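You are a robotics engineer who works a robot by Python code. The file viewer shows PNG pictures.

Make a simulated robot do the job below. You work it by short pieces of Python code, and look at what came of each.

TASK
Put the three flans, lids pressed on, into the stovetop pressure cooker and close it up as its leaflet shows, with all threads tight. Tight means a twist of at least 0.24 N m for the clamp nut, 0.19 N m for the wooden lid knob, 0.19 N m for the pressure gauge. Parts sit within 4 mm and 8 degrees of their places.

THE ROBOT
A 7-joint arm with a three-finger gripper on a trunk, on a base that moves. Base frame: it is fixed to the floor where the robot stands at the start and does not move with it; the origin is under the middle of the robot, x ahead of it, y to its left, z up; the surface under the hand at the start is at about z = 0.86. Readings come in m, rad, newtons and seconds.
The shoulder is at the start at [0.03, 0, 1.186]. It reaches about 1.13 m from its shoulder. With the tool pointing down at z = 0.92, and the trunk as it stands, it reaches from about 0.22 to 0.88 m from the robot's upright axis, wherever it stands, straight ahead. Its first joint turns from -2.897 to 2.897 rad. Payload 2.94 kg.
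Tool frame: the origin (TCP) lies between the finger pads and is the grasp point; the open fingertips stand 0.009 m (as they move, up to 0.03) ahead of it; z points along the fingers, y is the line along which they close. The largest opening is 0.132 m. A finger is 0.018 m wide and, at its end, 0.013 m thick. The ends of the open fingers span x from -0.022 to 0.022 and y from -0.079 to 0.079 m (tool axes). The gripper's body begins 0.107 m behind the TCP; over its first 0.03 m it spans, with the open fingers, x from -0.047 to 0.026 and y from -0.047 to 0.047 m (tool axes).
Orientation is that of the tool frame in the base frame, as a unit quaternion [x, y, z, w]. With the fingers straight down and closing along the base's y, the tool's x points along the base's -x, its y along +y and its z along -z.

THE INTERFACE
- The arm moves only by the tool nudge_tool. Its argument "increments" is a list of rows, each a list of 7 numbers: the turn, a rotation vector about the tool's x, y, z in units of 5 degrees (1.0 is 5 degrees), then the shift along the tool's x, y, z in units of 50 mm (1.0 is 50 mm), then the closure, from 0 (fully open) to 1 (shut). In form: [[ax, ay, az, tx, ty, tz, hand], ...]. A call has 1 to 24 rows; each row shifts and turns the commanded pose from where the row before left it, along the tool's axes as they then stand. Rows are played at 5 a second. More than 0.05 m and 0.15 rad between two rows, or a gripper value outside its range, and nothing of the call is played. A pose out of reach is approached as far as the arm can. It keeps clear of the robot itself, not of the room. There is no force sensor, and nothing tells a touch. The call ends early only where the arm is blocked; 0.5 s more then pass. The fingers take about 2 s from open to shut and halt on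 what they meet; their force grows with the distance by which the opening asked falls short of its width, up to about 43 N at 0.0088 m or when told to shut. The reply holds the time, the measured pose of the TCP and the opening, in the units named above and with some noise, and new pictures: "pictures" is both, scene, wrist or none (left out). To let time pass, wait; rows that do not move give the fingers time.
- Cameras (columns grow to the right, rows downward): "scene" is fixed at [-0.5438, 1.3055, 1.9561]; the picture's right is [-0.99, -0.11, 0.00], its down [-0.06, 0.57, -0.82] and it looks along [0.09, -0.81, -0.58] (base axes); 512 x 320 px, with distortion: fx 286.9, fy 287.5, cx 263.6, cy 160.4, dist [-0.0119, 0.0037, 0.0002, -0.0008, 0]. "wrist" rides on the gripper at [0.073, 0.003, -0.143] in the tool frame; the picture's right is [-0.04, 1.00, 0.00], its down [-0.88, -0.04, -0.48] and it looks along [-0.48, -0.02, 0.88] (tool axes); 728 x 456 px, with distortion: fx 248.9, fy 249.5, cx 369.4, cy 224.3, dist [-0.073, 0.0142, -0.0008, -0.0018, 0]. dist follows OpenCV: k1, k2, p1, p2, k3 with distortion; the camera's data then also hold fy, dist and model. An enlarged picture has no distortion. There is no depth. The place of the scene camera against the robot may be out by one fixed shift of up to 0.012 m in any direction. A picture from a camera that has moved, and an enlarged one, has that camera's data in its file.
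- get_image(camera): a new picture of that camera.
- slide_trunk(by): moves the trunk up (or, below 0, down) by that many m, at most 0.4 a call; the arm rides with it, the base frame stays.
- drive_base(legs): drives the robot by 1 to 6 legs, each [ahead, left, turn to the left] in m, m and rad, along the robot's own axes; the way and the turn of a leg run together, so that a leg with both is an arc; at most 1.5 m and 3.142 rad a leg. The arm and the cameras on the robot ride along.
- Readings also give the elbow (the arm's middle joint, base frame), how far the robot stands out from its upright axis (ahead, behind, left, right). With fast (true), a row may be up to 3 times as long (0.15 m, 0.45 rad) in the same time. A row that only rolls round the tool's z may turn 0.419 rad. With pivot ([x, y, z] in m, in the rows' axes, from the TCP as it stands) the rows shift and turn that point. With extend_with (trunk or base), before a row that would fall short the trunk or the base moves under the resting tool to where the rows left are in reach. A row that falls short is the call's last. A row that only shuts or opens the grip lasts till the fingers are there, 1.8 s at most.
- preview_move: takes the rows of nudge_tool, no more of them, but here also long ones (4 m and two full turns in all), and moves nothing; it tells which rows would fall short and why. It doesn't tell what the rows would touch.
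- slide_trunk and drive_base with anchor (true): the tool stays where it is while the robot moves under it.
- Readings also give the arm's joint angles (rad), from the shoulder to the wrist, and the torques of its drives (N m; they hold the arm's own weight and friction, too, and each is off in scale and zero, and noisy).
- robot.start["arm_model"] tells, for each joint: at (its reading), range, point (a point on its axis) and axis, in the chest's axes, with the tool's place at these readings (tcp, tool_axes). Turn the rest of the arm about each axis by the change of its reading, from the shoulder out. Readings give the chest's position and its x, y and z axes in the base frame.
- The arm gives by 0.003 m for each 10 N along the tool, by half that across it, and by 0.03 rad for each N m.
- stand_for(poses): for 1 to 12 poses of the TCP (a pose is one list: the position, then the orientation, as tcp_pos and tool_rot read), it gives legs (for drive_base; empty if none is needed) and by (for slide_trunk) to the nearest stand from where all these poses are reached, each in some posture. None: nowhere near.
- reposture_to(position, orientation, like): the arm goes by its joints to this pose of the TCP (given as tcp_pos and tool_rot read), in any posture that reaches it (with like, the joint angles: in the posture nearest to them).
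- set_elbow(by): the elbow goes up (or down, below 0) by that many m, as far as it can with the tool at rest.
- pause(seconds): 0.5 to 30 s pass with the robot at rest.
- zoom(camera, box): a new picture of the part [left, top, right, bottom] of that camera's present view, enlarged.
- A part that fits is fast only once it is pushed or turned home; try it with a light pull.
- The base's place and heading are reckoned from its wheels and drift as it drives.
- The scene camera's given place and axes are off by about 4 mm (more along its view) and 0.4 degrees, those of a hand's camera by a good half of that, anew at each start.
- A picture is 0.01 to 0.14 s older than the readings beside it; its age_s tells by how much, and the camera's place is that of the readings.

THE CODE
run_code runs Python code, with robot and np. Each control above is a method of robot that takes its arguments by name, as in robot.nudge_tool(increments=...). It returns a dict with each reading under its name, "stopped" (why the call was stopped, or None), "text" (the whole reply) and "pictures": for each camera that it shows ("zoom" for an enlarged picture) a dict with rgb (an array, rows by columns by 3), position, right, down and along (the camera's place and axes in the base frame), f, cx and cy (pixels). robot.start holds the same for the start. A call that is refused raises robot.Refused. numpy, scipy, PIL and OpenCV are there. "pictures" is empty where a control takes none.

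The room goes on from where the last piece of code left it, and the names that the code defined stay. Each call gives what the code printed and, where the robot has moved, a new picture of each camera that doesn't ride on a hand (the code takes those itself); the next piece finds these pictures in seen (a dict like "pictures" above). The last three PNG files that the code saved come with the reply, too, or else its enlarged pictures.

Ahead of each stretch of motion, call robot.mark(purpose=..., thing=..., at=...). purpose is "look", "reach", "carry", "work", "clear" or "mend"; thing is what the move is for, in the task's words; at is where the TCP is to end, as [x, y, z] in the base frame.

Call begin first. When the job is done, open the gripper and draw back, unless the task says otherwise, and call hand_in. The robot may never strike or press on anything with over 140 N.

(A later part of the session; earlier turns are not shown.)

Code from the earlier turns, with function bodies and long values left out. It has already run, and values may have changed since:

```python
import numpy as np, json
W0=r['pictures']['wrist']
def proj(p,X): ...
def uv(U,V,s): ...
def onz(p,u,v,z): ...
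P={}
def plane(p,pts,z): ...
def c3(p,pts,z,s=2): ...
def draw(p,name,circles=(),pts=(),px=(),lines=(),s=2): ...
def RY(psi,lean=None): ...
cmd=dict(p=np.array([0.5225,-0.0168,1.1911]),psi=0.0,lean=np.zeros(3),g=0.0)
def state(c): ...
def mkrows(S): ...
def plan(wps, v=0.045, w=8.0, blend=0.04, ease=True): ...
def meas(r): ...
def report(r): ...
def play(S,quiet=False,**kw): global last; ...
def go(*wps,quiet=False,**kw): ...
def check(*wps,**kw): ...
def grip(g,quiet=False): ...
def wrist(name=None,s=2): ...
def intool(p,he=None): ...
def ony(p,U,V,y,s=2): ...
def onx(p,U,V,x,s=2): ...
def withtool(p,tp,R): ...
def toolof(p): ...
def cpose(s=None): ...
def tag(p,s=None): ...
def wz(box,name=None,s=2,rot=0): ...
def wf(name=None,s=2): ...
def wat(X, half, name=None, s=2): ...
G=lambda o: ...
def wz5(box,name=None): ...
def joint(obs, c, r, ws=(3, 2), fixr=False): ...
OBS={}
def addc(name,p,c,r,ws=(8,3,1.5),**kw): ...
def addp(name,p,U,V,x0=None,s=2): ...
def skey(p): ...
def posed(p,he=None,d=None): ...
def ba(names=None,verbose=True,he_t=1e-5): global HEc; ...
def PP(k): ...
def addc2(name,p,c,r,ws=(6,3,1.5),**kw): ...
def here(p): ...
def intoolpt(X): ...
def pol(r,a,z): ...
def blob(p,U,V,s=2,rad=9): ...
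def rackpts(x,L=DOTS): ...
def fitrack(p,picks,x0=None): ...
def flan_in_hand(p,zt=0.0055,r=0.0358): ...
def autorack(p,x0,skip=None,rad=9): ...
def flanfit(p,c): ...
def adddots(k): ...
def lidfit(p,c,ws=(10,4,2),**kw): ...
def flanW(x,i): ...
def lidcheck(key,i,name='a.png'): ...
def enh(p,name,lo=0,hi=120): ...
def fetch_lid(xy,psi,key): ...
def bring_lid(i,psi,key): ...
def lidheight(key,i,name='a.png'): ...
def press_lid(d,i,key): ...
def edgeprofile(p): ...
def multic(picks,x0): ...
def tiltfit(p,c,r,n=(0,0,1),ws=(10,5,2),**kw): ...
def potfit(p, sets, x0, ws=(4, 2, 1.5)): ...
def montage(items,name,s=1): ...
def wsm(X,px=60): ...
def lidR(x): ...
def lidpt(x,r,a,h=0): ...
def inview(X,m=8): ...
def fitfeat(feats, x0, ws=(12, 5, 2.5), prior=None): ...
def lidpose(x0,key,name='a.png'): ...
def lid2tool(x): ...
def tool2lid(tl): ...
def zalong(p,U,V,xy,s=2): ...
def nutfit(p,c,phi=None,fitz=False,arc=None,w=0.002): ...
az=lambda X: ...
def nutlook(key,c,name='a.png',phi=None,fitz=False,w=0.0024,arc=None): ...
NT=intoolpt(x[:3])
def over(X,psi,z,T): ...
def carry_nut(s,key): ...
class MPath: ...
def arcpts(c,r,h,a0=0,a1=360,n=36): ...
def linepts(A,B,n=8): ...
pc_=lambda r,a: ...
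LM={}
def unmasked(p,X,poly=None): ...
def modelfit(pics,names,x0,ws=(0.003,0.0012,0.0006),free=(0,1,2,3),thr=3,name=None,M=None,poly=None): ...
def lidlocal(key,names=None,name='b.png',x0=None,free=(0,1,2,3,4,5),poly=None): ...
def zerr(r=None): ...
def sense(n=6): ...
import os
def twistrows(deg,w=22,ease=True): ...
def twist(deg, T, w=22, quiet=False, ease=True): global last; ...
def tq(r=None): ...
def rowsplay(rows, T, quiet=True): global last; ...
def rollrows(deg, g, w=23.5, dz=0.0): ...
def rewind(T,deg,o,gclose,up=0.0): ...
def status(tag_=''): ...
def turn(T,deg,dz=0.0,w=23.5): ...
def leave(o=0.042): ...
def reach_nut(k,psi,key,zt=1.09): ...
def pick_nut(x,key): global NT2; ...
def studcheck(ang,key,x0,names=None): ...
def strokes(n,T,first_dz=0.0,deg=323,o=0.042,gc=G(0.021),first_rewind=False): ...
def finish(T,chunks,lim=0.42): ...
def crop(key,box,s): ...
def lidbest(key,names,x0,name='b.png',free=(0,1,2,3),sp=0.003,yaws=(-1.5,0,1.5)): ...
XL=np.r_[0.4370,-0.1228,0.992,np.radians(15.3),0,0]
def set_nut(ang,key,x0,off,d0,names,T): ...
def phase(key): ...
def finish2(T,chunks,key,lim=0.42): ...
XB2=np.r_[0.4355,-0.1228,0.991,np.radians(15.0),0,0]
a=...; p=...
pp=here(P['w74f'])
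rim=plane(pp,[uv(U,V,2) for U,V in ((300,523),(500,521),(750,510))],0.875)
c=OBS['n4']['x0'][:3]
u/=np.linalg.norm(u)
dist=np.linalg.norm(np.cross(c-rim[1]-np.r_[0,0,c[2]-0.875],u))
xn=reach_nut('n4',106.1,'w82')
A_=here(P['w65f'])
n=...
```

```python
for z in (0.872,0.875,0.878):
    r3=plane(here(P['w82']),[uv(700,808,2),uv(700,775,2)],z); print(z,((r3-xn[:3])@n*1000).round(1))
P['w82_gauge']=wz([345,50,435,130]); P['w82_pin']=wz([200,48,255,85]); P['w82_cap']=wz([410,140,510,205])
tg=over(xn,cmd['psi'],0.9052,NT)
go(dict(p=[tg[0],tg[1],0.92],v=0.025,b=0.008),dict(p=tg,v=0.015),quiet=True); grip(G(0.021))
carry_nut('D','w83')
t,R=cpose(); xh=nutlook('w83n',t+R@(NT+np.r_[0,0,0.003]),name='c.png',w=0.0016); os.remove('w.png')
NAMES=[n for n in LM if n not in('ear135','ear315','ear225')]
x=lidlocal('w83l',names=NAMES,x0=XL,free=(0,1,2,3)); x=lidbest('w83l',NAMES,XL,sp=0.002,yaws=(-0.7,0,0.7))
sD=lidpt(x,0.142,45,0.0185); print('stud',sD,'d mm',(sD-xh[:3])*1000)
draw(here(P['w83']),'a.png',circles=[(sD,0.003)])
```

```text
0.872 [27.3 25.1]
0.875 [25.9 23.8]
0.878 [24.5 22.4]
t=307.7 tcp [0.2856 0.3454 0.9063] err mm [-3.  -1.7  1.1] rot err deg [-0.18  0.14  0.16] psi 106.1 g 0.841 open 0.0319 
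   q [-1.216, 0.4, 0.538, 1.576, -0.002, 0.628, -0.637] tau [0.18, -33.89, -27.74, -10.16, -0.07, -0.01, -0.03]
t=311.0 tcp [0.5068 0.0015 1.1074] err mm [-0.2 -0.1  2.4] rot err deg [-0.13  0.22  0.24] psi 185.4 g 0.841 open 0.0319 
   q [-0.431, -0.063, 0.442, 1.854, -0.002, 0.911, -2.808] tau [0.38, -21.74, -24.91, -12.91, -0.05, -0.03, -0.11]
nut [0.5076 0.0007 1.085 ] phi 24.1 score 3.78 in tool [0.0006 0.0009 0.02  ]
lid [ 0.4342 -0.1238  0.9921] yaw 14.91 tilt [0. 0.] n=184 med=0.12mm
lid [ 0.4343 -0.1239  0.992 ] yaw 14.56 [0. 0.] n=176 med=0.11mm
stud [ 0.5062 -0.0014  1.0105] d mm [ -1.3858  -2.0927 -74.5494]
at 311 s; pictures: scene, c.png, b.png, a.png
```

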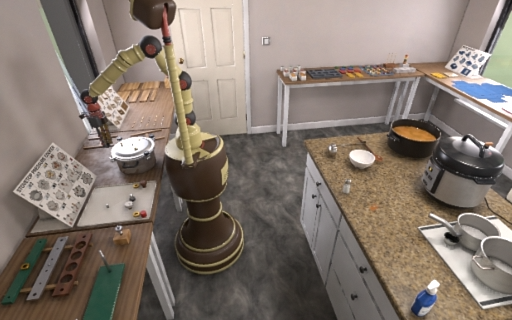

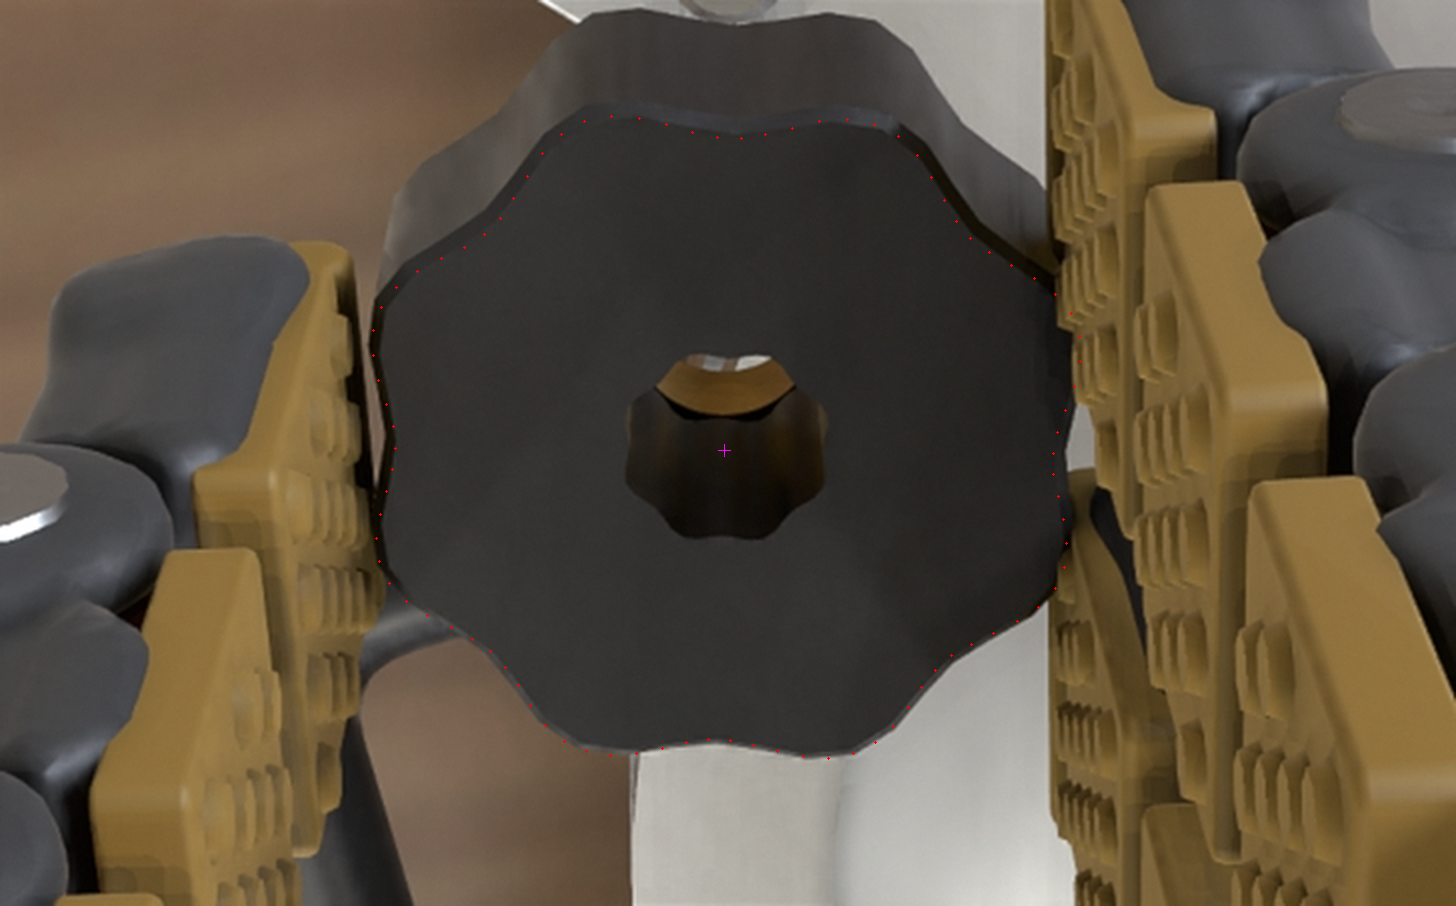

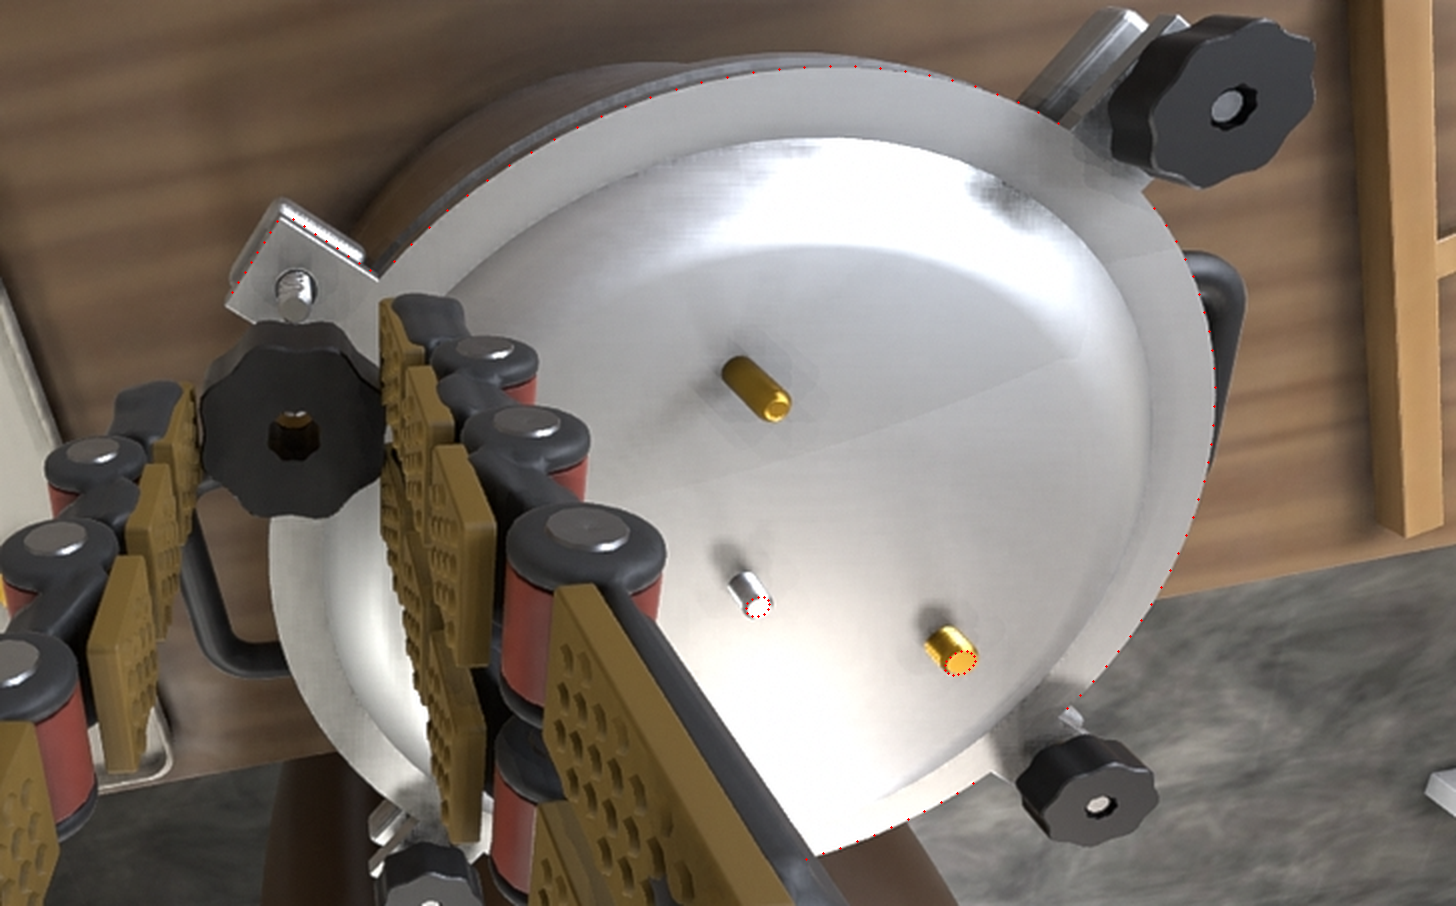

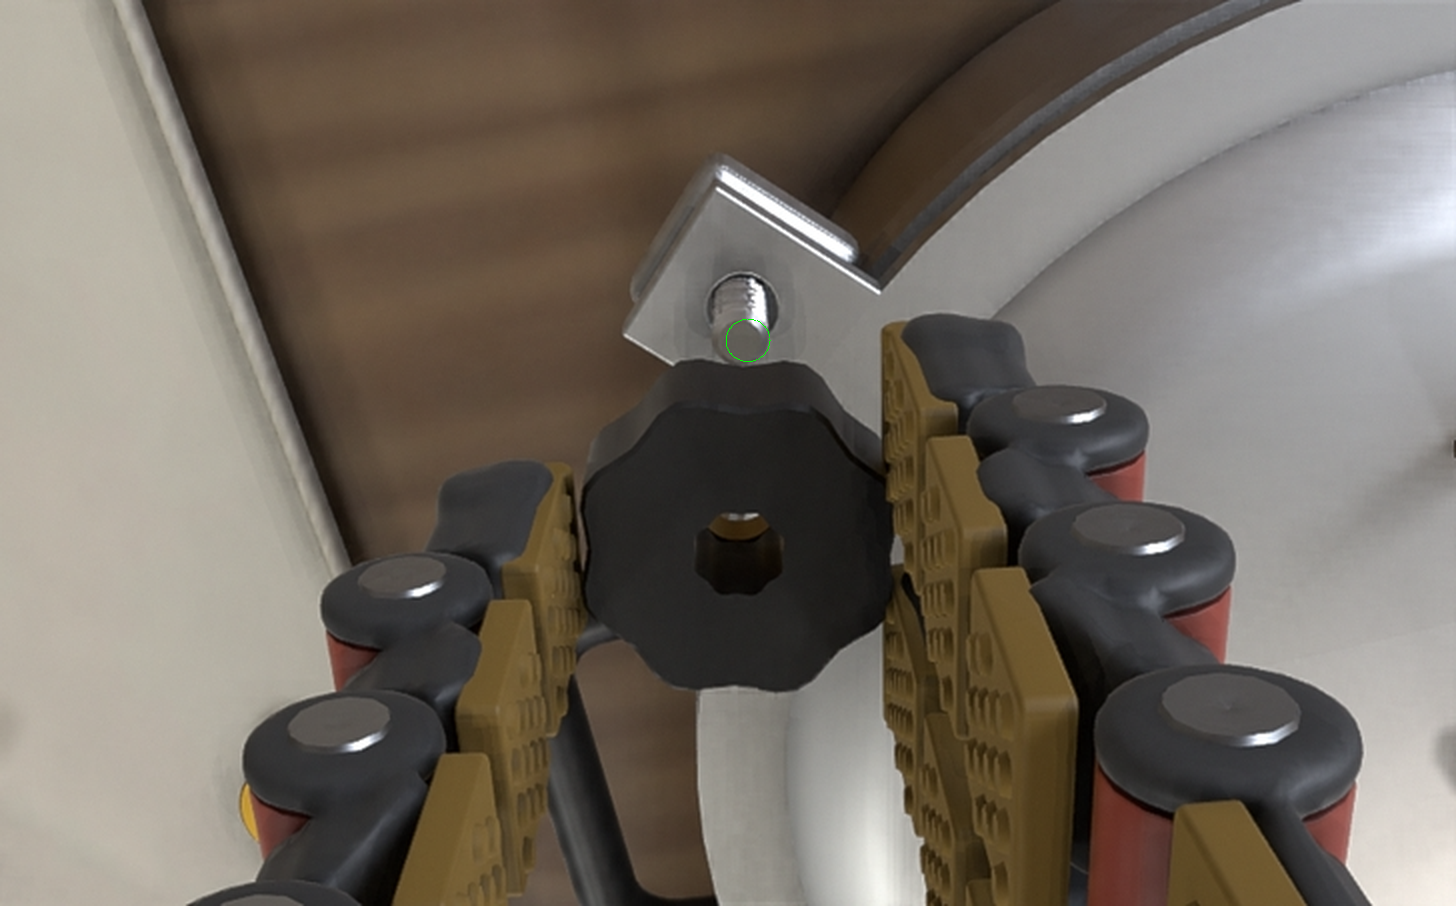

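```python
offD=onz(here(P['w83']),*uv(744,341,2),sD[2])-sD; print('off',offD*1000)
XD=x.copy(); NTD=intoolpt(xh[:3])
tg=cmd['p']+np.r_[-0.0009,-0.0005,0]; go(dict(p=[tg[0],tg[1],1.0545],v=0.025))
x=lidlocal('w84',x0=XD,free=(0,1,2,3),names=NAMES); s=lidpt(x,0.142,45,0.0185)+offD; t,R=cpose(); d=s-(t+R@np.r_[NTD[:2],0.0395]); print('d mm',(d*1000).round(1))
P['w84n']=wz([310,130,430,255]); draw(here(P['w84n']),'a.png',circles=[(s,0.004),(s-np.r_[0,0,0.0185],0.005)])
```

```text
off [-0.1     0.5568  0.    ]
t=312.6 tcp [0.505  0.0003 1.0564] err mm [-1.1 -0.8  1.9] rot err deg [-0.24  0.22  0.13] psi 185.4 g 0.841 open 0.0319 
   q [-0.431, -0.023, 0.497, 1.871, -0.002, 0.798, -2.806] tau [0.77, -22.51, -25.12, -12.29, -0.05, 0.03, -0.04]
lid [ 0.4343 -0.1248  0.9915] yaw 14.59 tilt [0. 0.] n=123 med=0.10mm
d mm [-0.6 -1.9 -5. ]
at 313 s; pictures: scene, b.png, a.png
```

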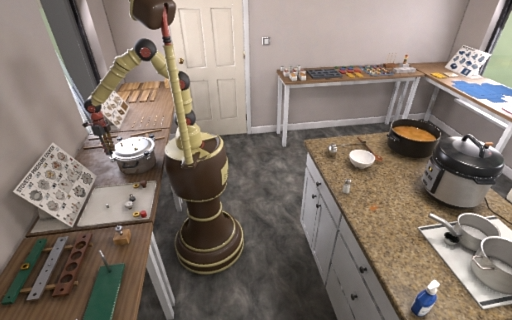

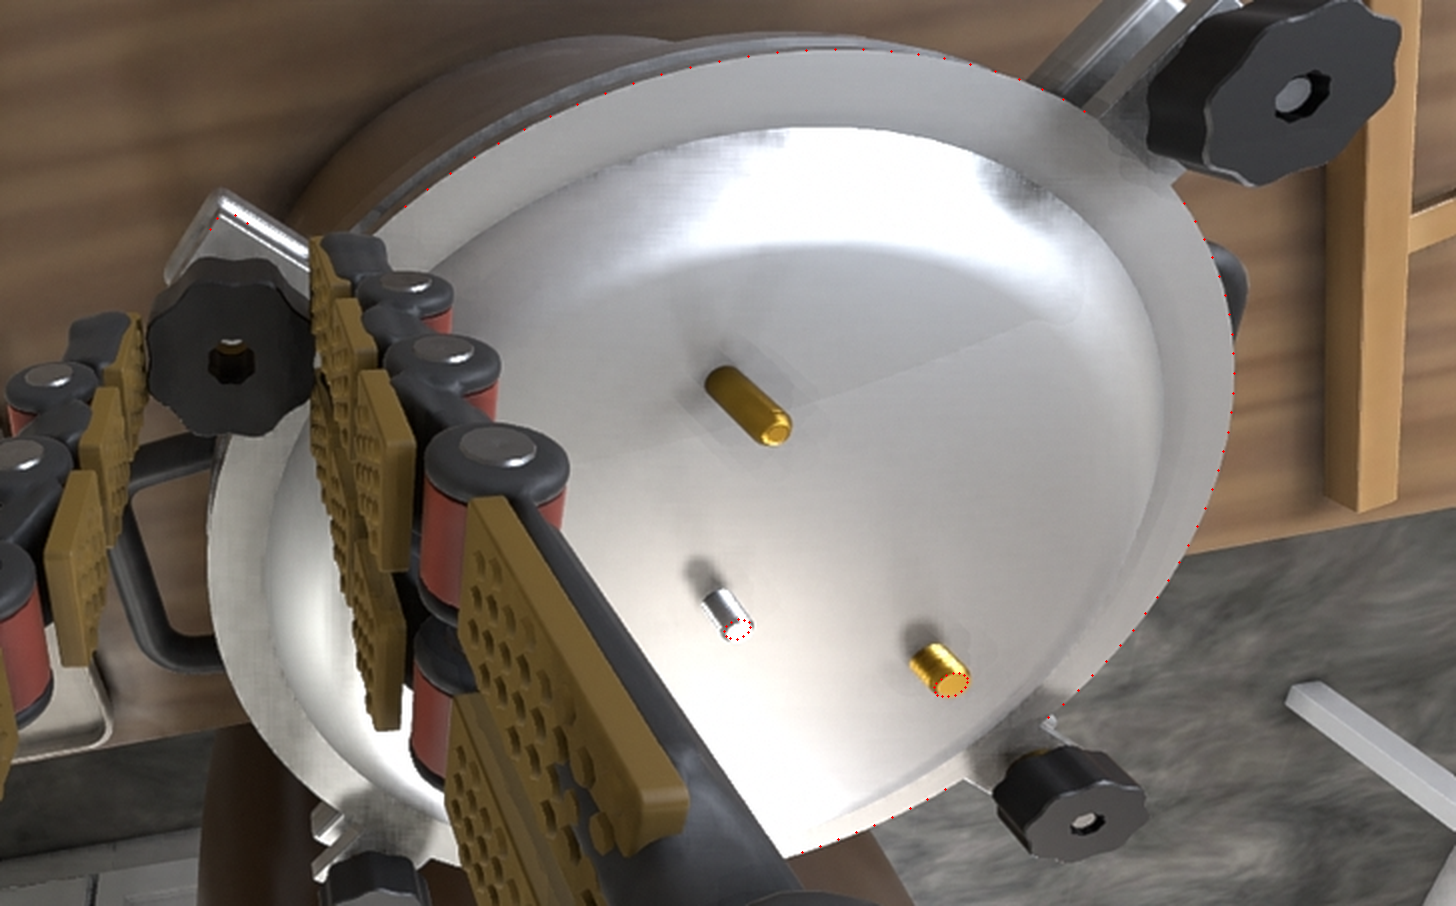

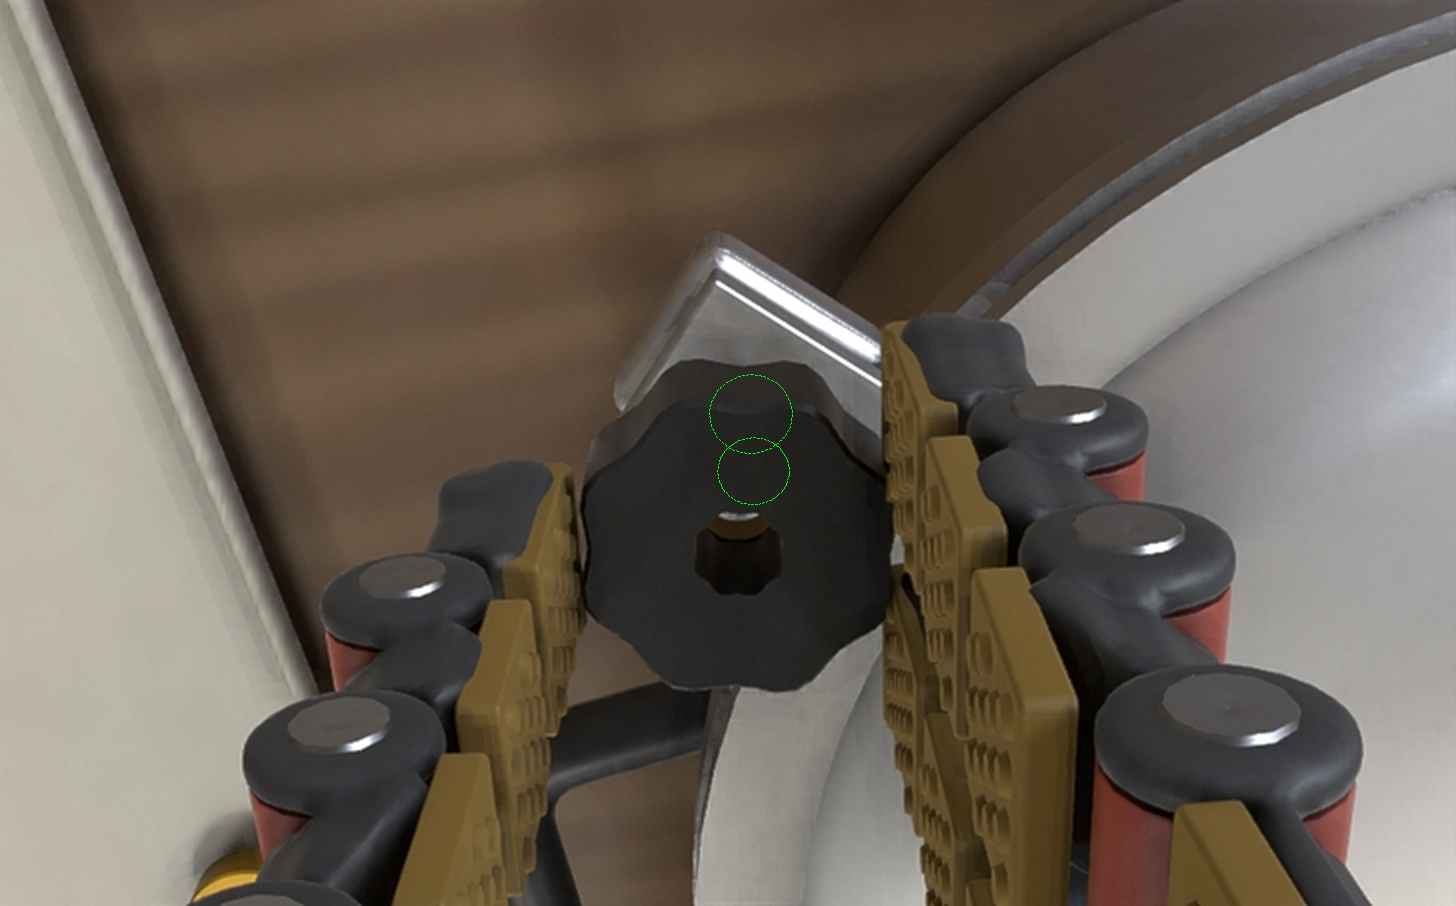

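```python
c1=onz(here(P['w83']),*uv(718,187,2),0.992); c2=onz(here(P['w84n']),*uv(717,283,2),0.9915); s1=onz(here(P['w83']),*uv(744,341,2),1.0105)
s2=s1+c2-c1; d2=s2-(t+R@np.r_[NTD[:2],0.0395]); print('by corner',d2*1000)
dd=0.5*(d+d2)[:2]*0.8; print(dd*1000)
tg=cmd['p']+np.r_[dd,0]
go(dict(p=[tg[0],tg[1],1.0515],v=0.003,b=0.001),dict(z=1.0355,v=0.005))
P['w85']=wz([310,130,430,255],'a.png'); os.remove('b.png')
```

```text
by corner [-0.9837 -1.3864 -5.0001]
[-0.6217 -1.3213]
t=314.0 tcp [ 0.5057 -0.0004  1.04  ] err mm [ 0.3 -0.2  4.5] rot err deg [-0.01  0.11  0.13] psi 185.4 g 0.841 open 0.0319 
   q [-0.428, -0.01, 0.517, 1.88, 0.002, 0.756, -2.81] tau [1.56, -21.49, -22.06, -9.83, -0.4, 0.17, -0.09]
at 314 s; pictures: scene, a.png
```

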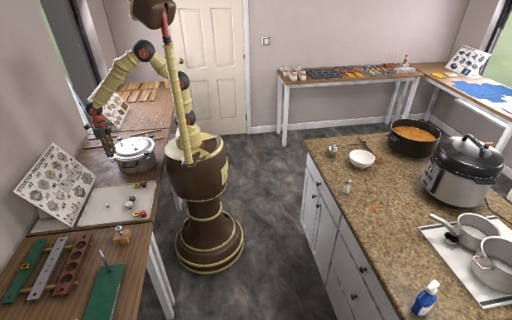

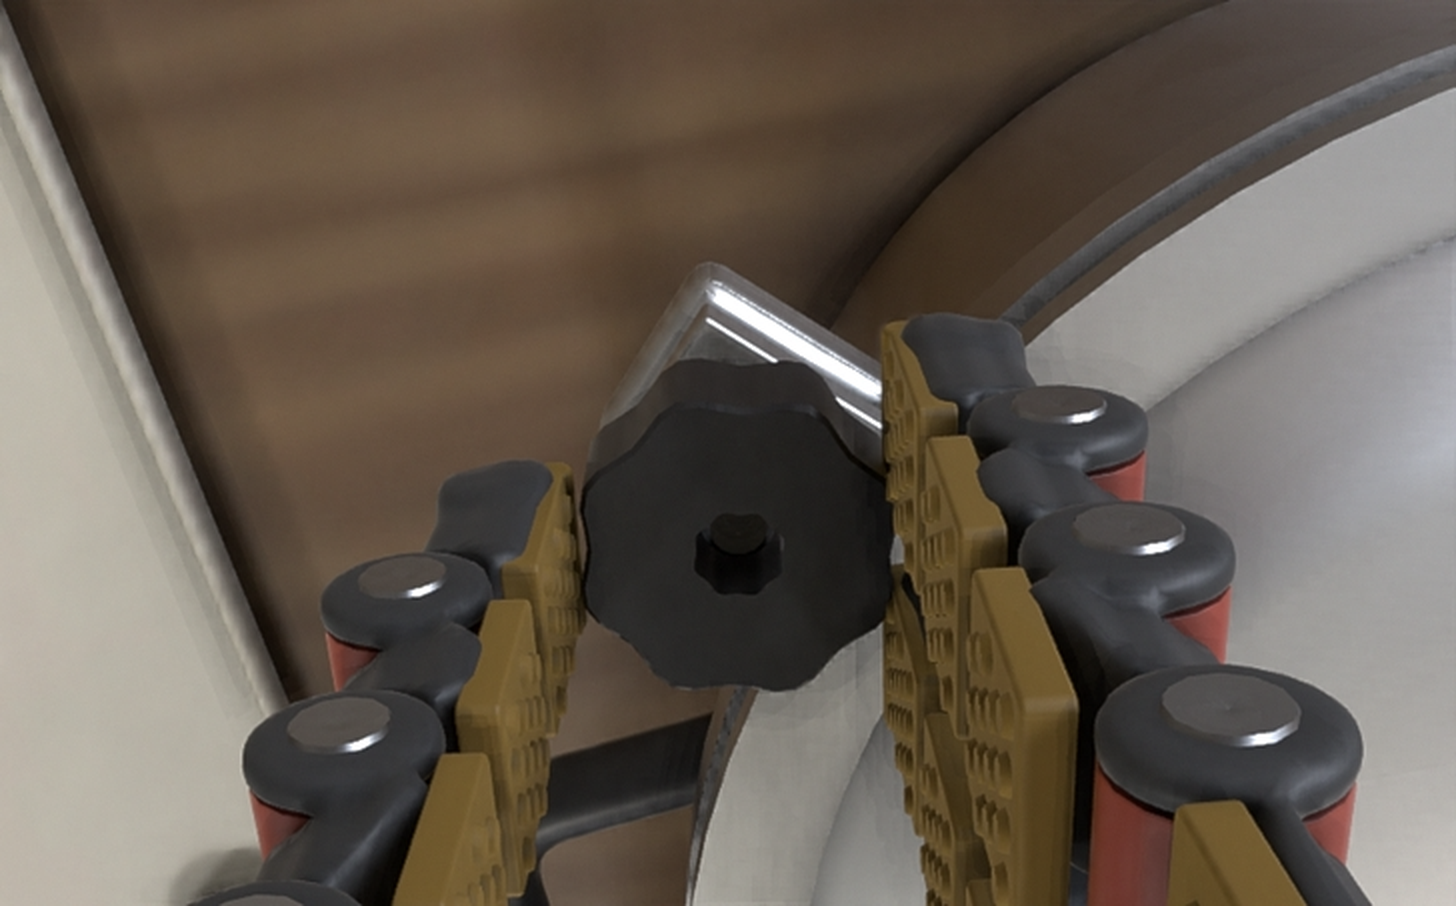

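```python
def rewind2(T,deg,o,gclose,dz=0.0):
    rows=[[0,0,0,0,0,0,G(o)]]+rollrows(-deg,G(o),dz=dz)+[[0,0,0,0,0,0,gclose]]; return rowsplay(rows,T)
robot.mark(purpose='work',thing='clamp nut',at=[float(cmd['p'][0]),float(cmd['p'][1]),1.0315])
turn(NTD,323,dz=0.001); rewind2(NT,326.25,0.042,G(0.021),dz=0.003); turn(NT,326.25)
done=strokes(1,NT,deg=326.25,first_rewind=True)
if not done:
    rewind(NT,326.25,0.042,G(0.021)); done=finish2(NT,(190,70,66.25),'w86',lim=0.3)
P['w87']=wz([345,190,395,230],'a.png')
```

```text
turn 323 t=317.4 psi -137.6 tau7 0.01 lag 0.19 zerr 3.7 z 1.0345 j7 2.83 open 0.0319
turn 326 t=326.6 psi -137.6 tau7 -0.04 lag 0.08 zerr -0.4 z 1.0315 j7 2.83 open 0.0316
turn 326 t=335.8 psi -137.6 tau7 -0.15 lag 0.19 zerr 0.4 z 1.0315 j7 2.83 open 0.0316
  phase (np.float64(30.292328418404423), array([-0.3804,  0.6293]))
turn 190 t=344.0 psi -1.4 tau7 -0.13 lag 0.57 zerr 1.3 z 1.0315 j7 0.43 open 0.0316
   est 0.10 Nm phase (np.float64(29.55867806632525), array([-0.8006,  0.9119]))
turn 70 t=345.3 psi -71.4 tau7 -0.03 lag 0.34 zerr 0.6 z 1.0315 j7 1.66 open 0.0316
   est 0.08 Nm phase (np.float64(29.19219068263628), array([-1.0316,  0.8402]))
turn 66 t=346.5 psi -137.6 tau7 0.00 lag 0.34 zerr 1.7 z 1.0315 j7 2.82 open 0.0316
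   est 0.09 Nm phase (np.float64(29.69392092604221), array([-1.0444,  0.89  ]))
at 347 s; pictures: scene, a.png
```

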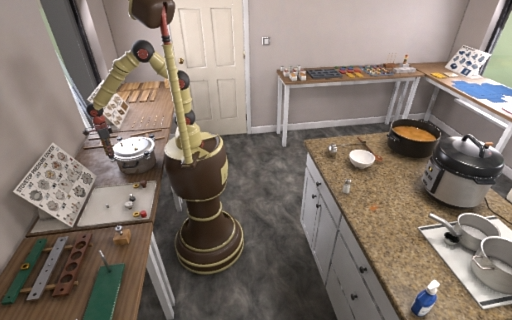

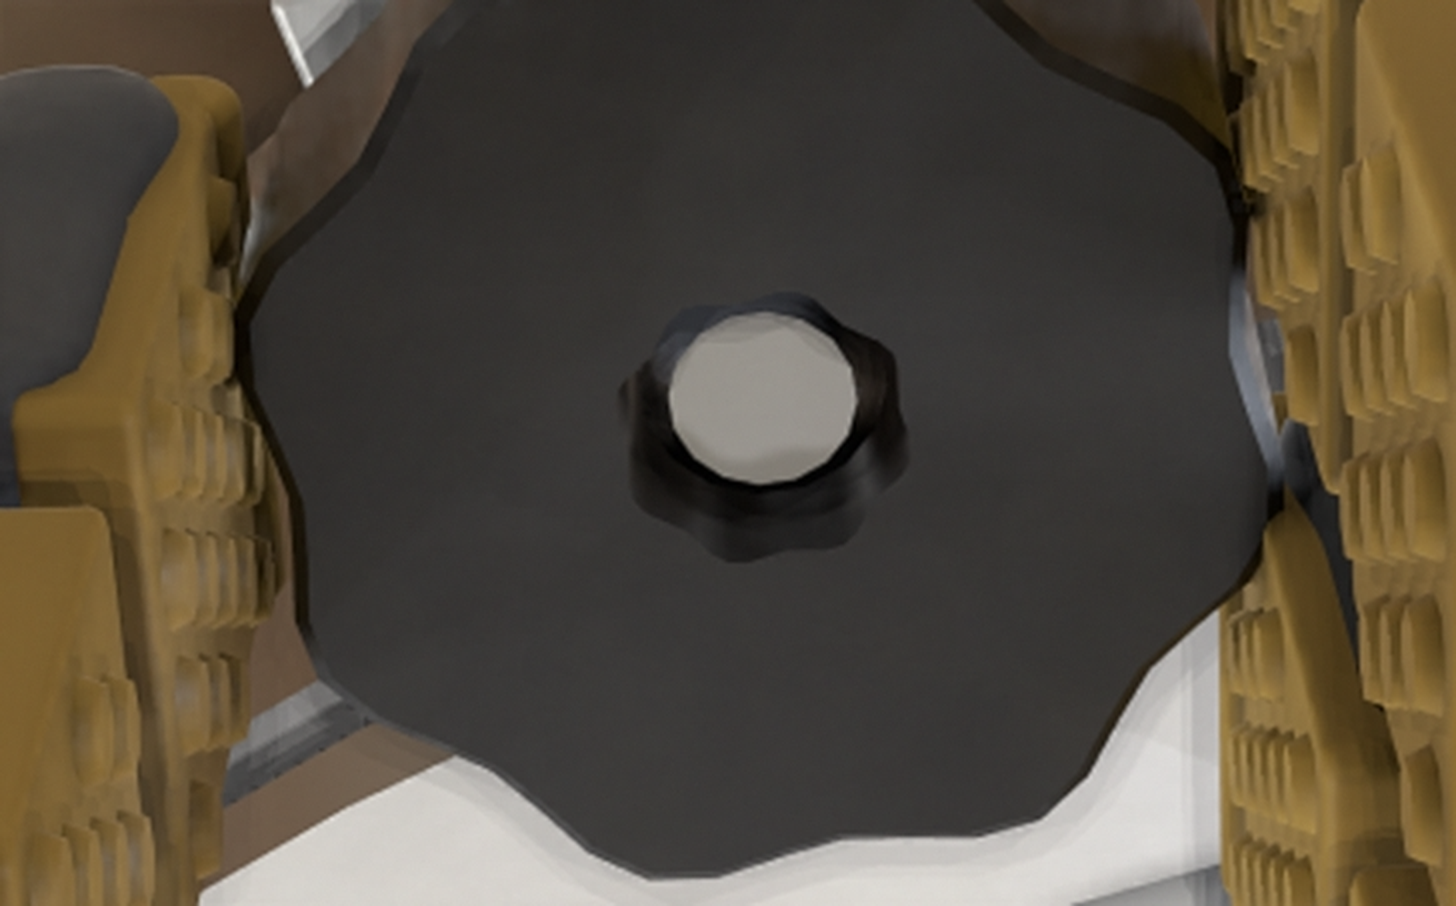

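```python
rewind(NT,322,0.042,G(0.021))
print(finish2(NT,(90,50,40,35,30,25,20,16,16),'w88',lim=0.45))
P['w89']=wz([345,190,395,230],'a.png')
```

```text
phase (np.float64(23.37968858851096), array([1.3929, 1.0066]))
turn 90 t=353.3 psi 94.4 tau7 -0.07 lag 0.57 zerr 0.6 z 1.0315 j7 -1.24 open 0.0326
   est 0.13 Nm phase (np.float64(21.432258401976128), array([0.9849, 0.9851]))
turn 50 t=354.4 psi 44.4 tau7 0.00 lag 0.65 zerr 1.5 z 1.0315 j7 -0.37 open 0.0326
   est 0.19 Nm phase (np.float64(21.615508364656), array([0.926 , 0.9358]))
turn 40 t=355.3 psi 4.4 tau7 0.22 lag 0.90 zerr 2.3 z 1.0315 j7 0.32 open 0.0326
   est 0.37 Nm phase (np.float64(22.48332631097421), array([0.5907, 0.9907]))
turn 35 t=356.2 psi -30.6 tau7 0.35 lag 0.97 zerr 1.8 z 1.0315 j7 0.94 open 0.0321
   est 0.45 Nm phase (np.float64(25.07276843395357), array([-0.127 ,  1.0501]))
True
at 356 s; pictures: scene, a.png
```

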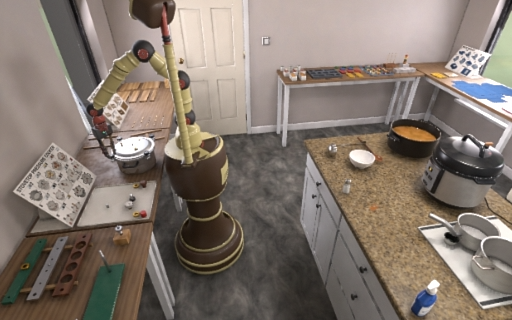

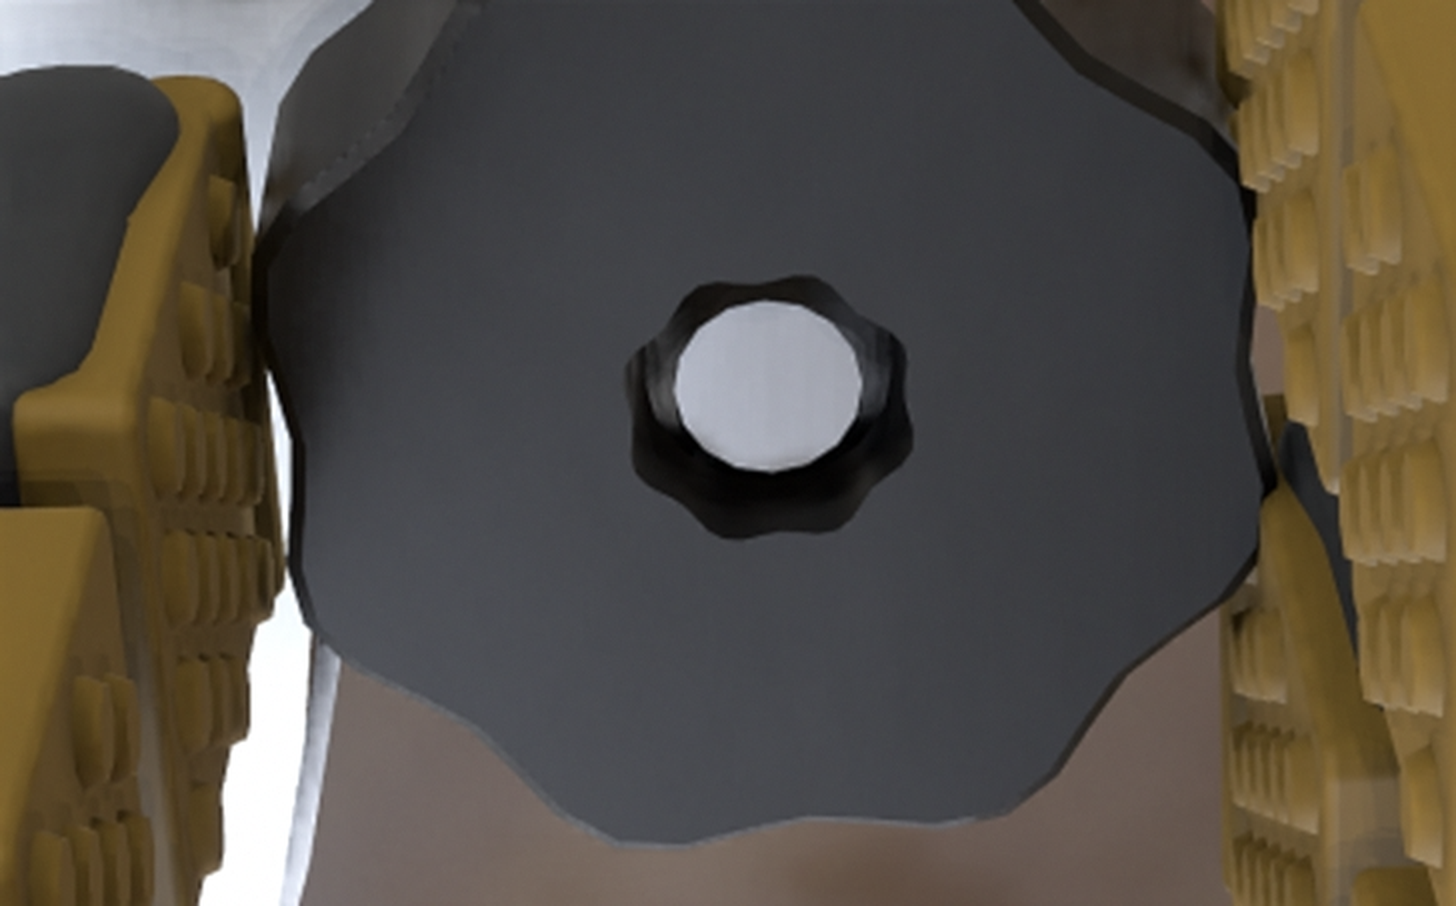

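```python
p=here(P['w83l'][0]); cC=lidpt(XD,0.142,315,0.0205); xC=nutfit(p,cC,w=0.003); print(xC[:3],np.degrees(xC[3])%45,nutfit.score)
draw(p,'b.png',px=nutfit.px[::2])
p=here(P['w73z']); xC2=nutfit(here(P['w73l'][0]),np.r_[0.5607,-0.1934,1.0105],w=0.003); print(xC2[:3],np.degrees(xC2[3])%45,nutfit.score)
def sympsi(phi_deg,near): return near+((phi_deg-22.7-near+22.5)%45-22.5)
psiC=sympsi(np.degrees(xC[3]),cmd['psi']+20); print(psiC)
def hop(c,psi,key,z=1.062,o=0.044):
    tg=over(c,psi,z,NT); robot.mark(purpose='reach',thing='clamp nut',at=[tg[0],tg[1],1.0315]); d=psi-cmd['psi']
    go(dict(z=1.078,psi=cmd['psi']+0.1*d,b=0.025,v=0.03),dict(p=[tg[0],tg[1],1.078],psi=psi-0.03*d,g=G(o),b=0.015),dict(p=tg,psi=psi,v=0.025))
    return nutlook(key,c,w=0.0036)
leave(); xc=hop(xC[:3],psiC,'w90')
```

```text
[ 0.5588 -0.1932  1.0125] 1.817910759487183 2.603347603839264
[ 0.5623 -0.1928  1.0105] 4.3855756783543605 2.735095817563246
-20.882089240512816
t=359.3 tcp [ 0.5577 -0.1955  1.0636] err mm [-1.1 -1.2  1.6] rot err deg [0.02 0.11 0.26] psi -20.9 g 0.667 open 0.0433 
   q [0.01, -0.03, 0.531, 1.822, 0.002, 0.819, 0.346] tau [-0.07, -23.56, -25.32, -11.84, -0.06, -0.07, -0.06]
nut [ 0.5604 -0.1931  1.0125] phi 3.6 score 3.39 in tool [-0.0012  0.0018  0.0495]
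at 359 s; pictures: scene, b.png, a.png
```

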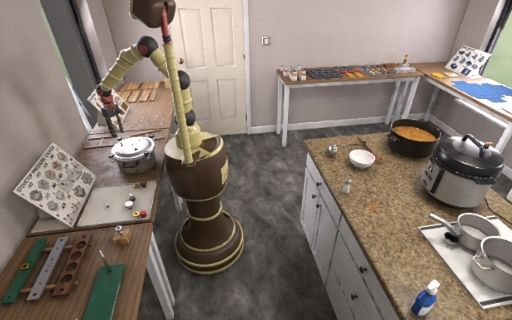

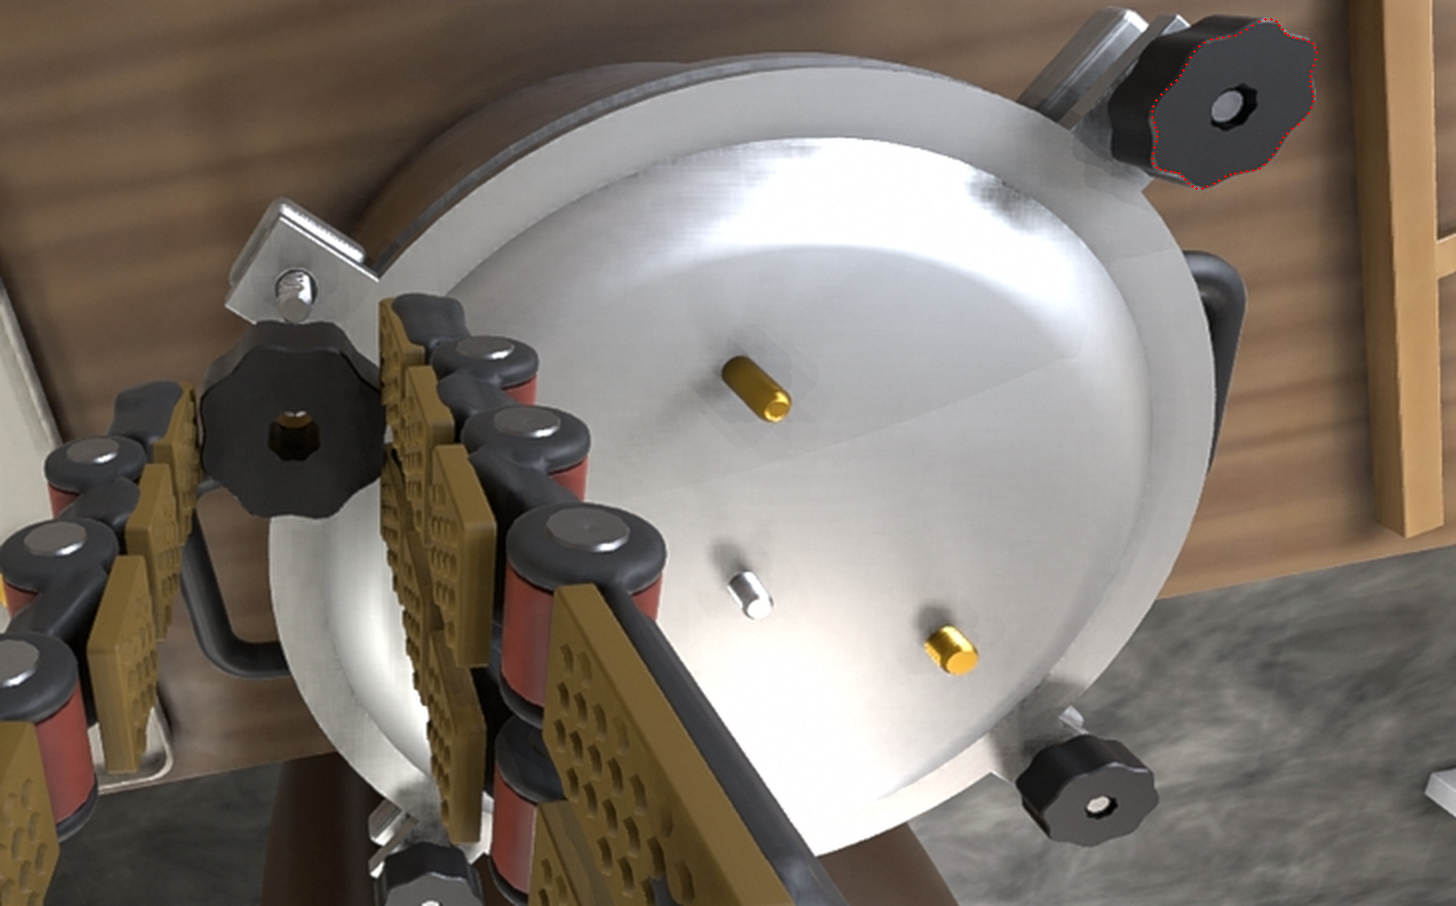

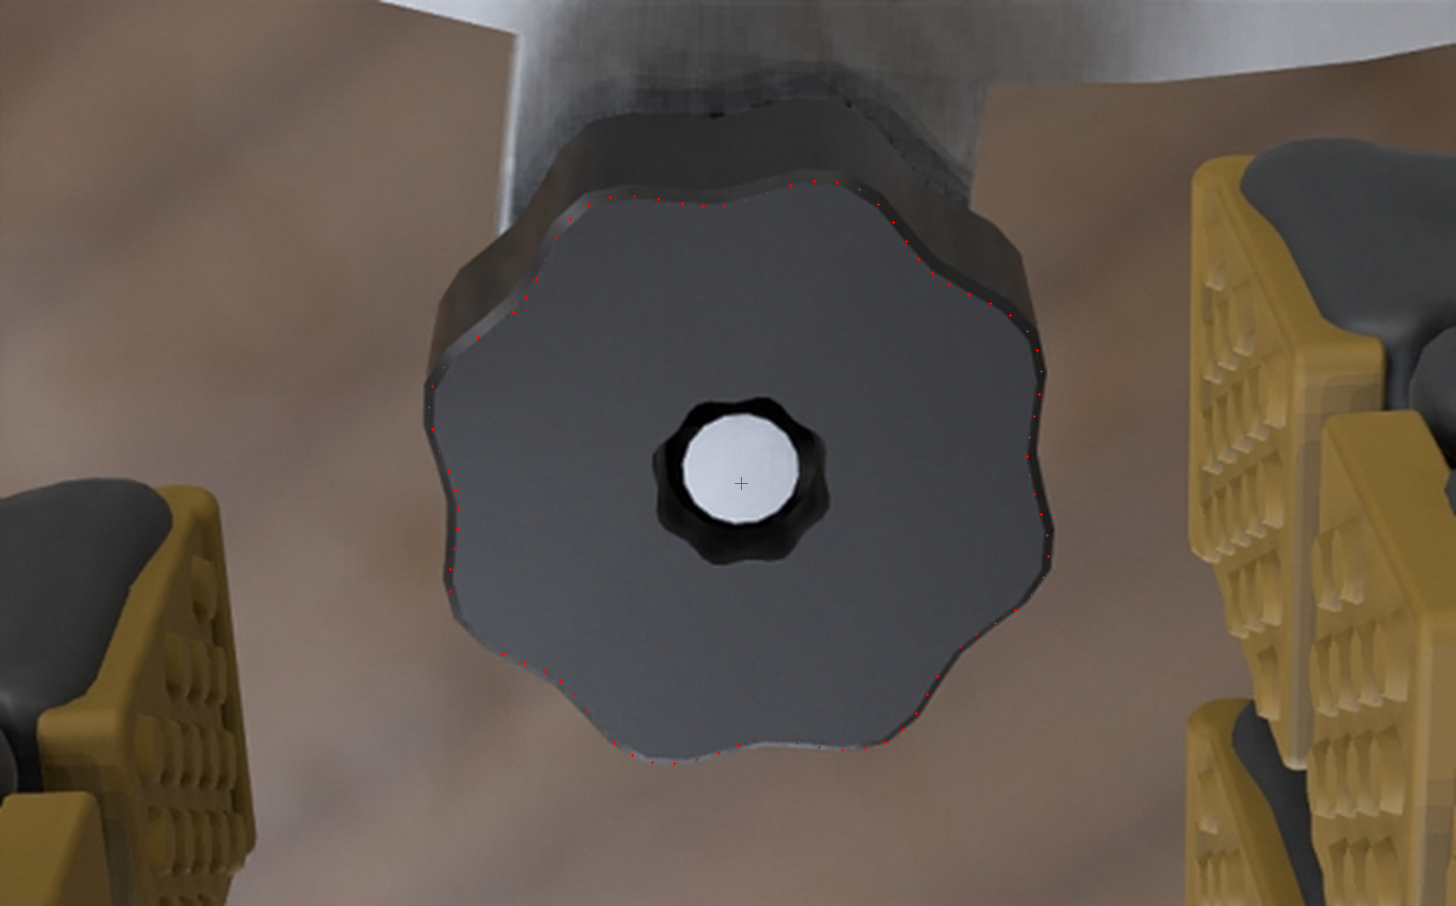

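```python
def regrip_on(x,z=1.0305):
    psi=sympsi(np.degrees(x[3]),cmd['psi']); tg=np.array(over(x,psi,z,NT)); tg[:2]=cmd['p'][:2]+0.8*(tg[:2]-cmd['p'][:2])
    go(dict(p=[tg[0],tg[1],1.045],psi=psi,v=0.02,b=0.005),dict(p=tg,v=0.012),quiet=True); grip(G(0.021),quiet=True); status('gripped')
    robot.mark(purpose='work',thing='clamp nut',at=[float(v) for v in cmd['p']])
regrip_on(xc)
print(finish2(NT,(4,6,10,20,30,30,30),'w91',lim=0.42))
P['w92']=wz([345,190,395,230],'a.png'); os.remove('b.png')
```

```text
gripped t=361.6 psi -19.1 tau7 -0.09 lag 0.39 zerr 1.4 z 1.0305 j7 0.32 open 0.0323
  phase (np.float64(23.01309808417824), array([0.4982, 0.9947]))
turn 4 t=362.2 psi -23.1 tau7 0.29 lag 0.88 zerr 2.3 z 1.0305 j7 0.38 open 0.0318
   est 0.40 Nm phase (np.float64(25.900589146439955), array([-0.3916,  0.9933]))
turn 6 t=362.8 psi -29.1 tau7 0.31 lag 1.02 zerr 1.8 z 1.0305 j7 0.48 open 0.0318
   est 0.45 Nm phase (np.float64(32.52037645539048), array([-1.4415,  0.8625]))
True
at 363 s; pictures: scene, a.png
```

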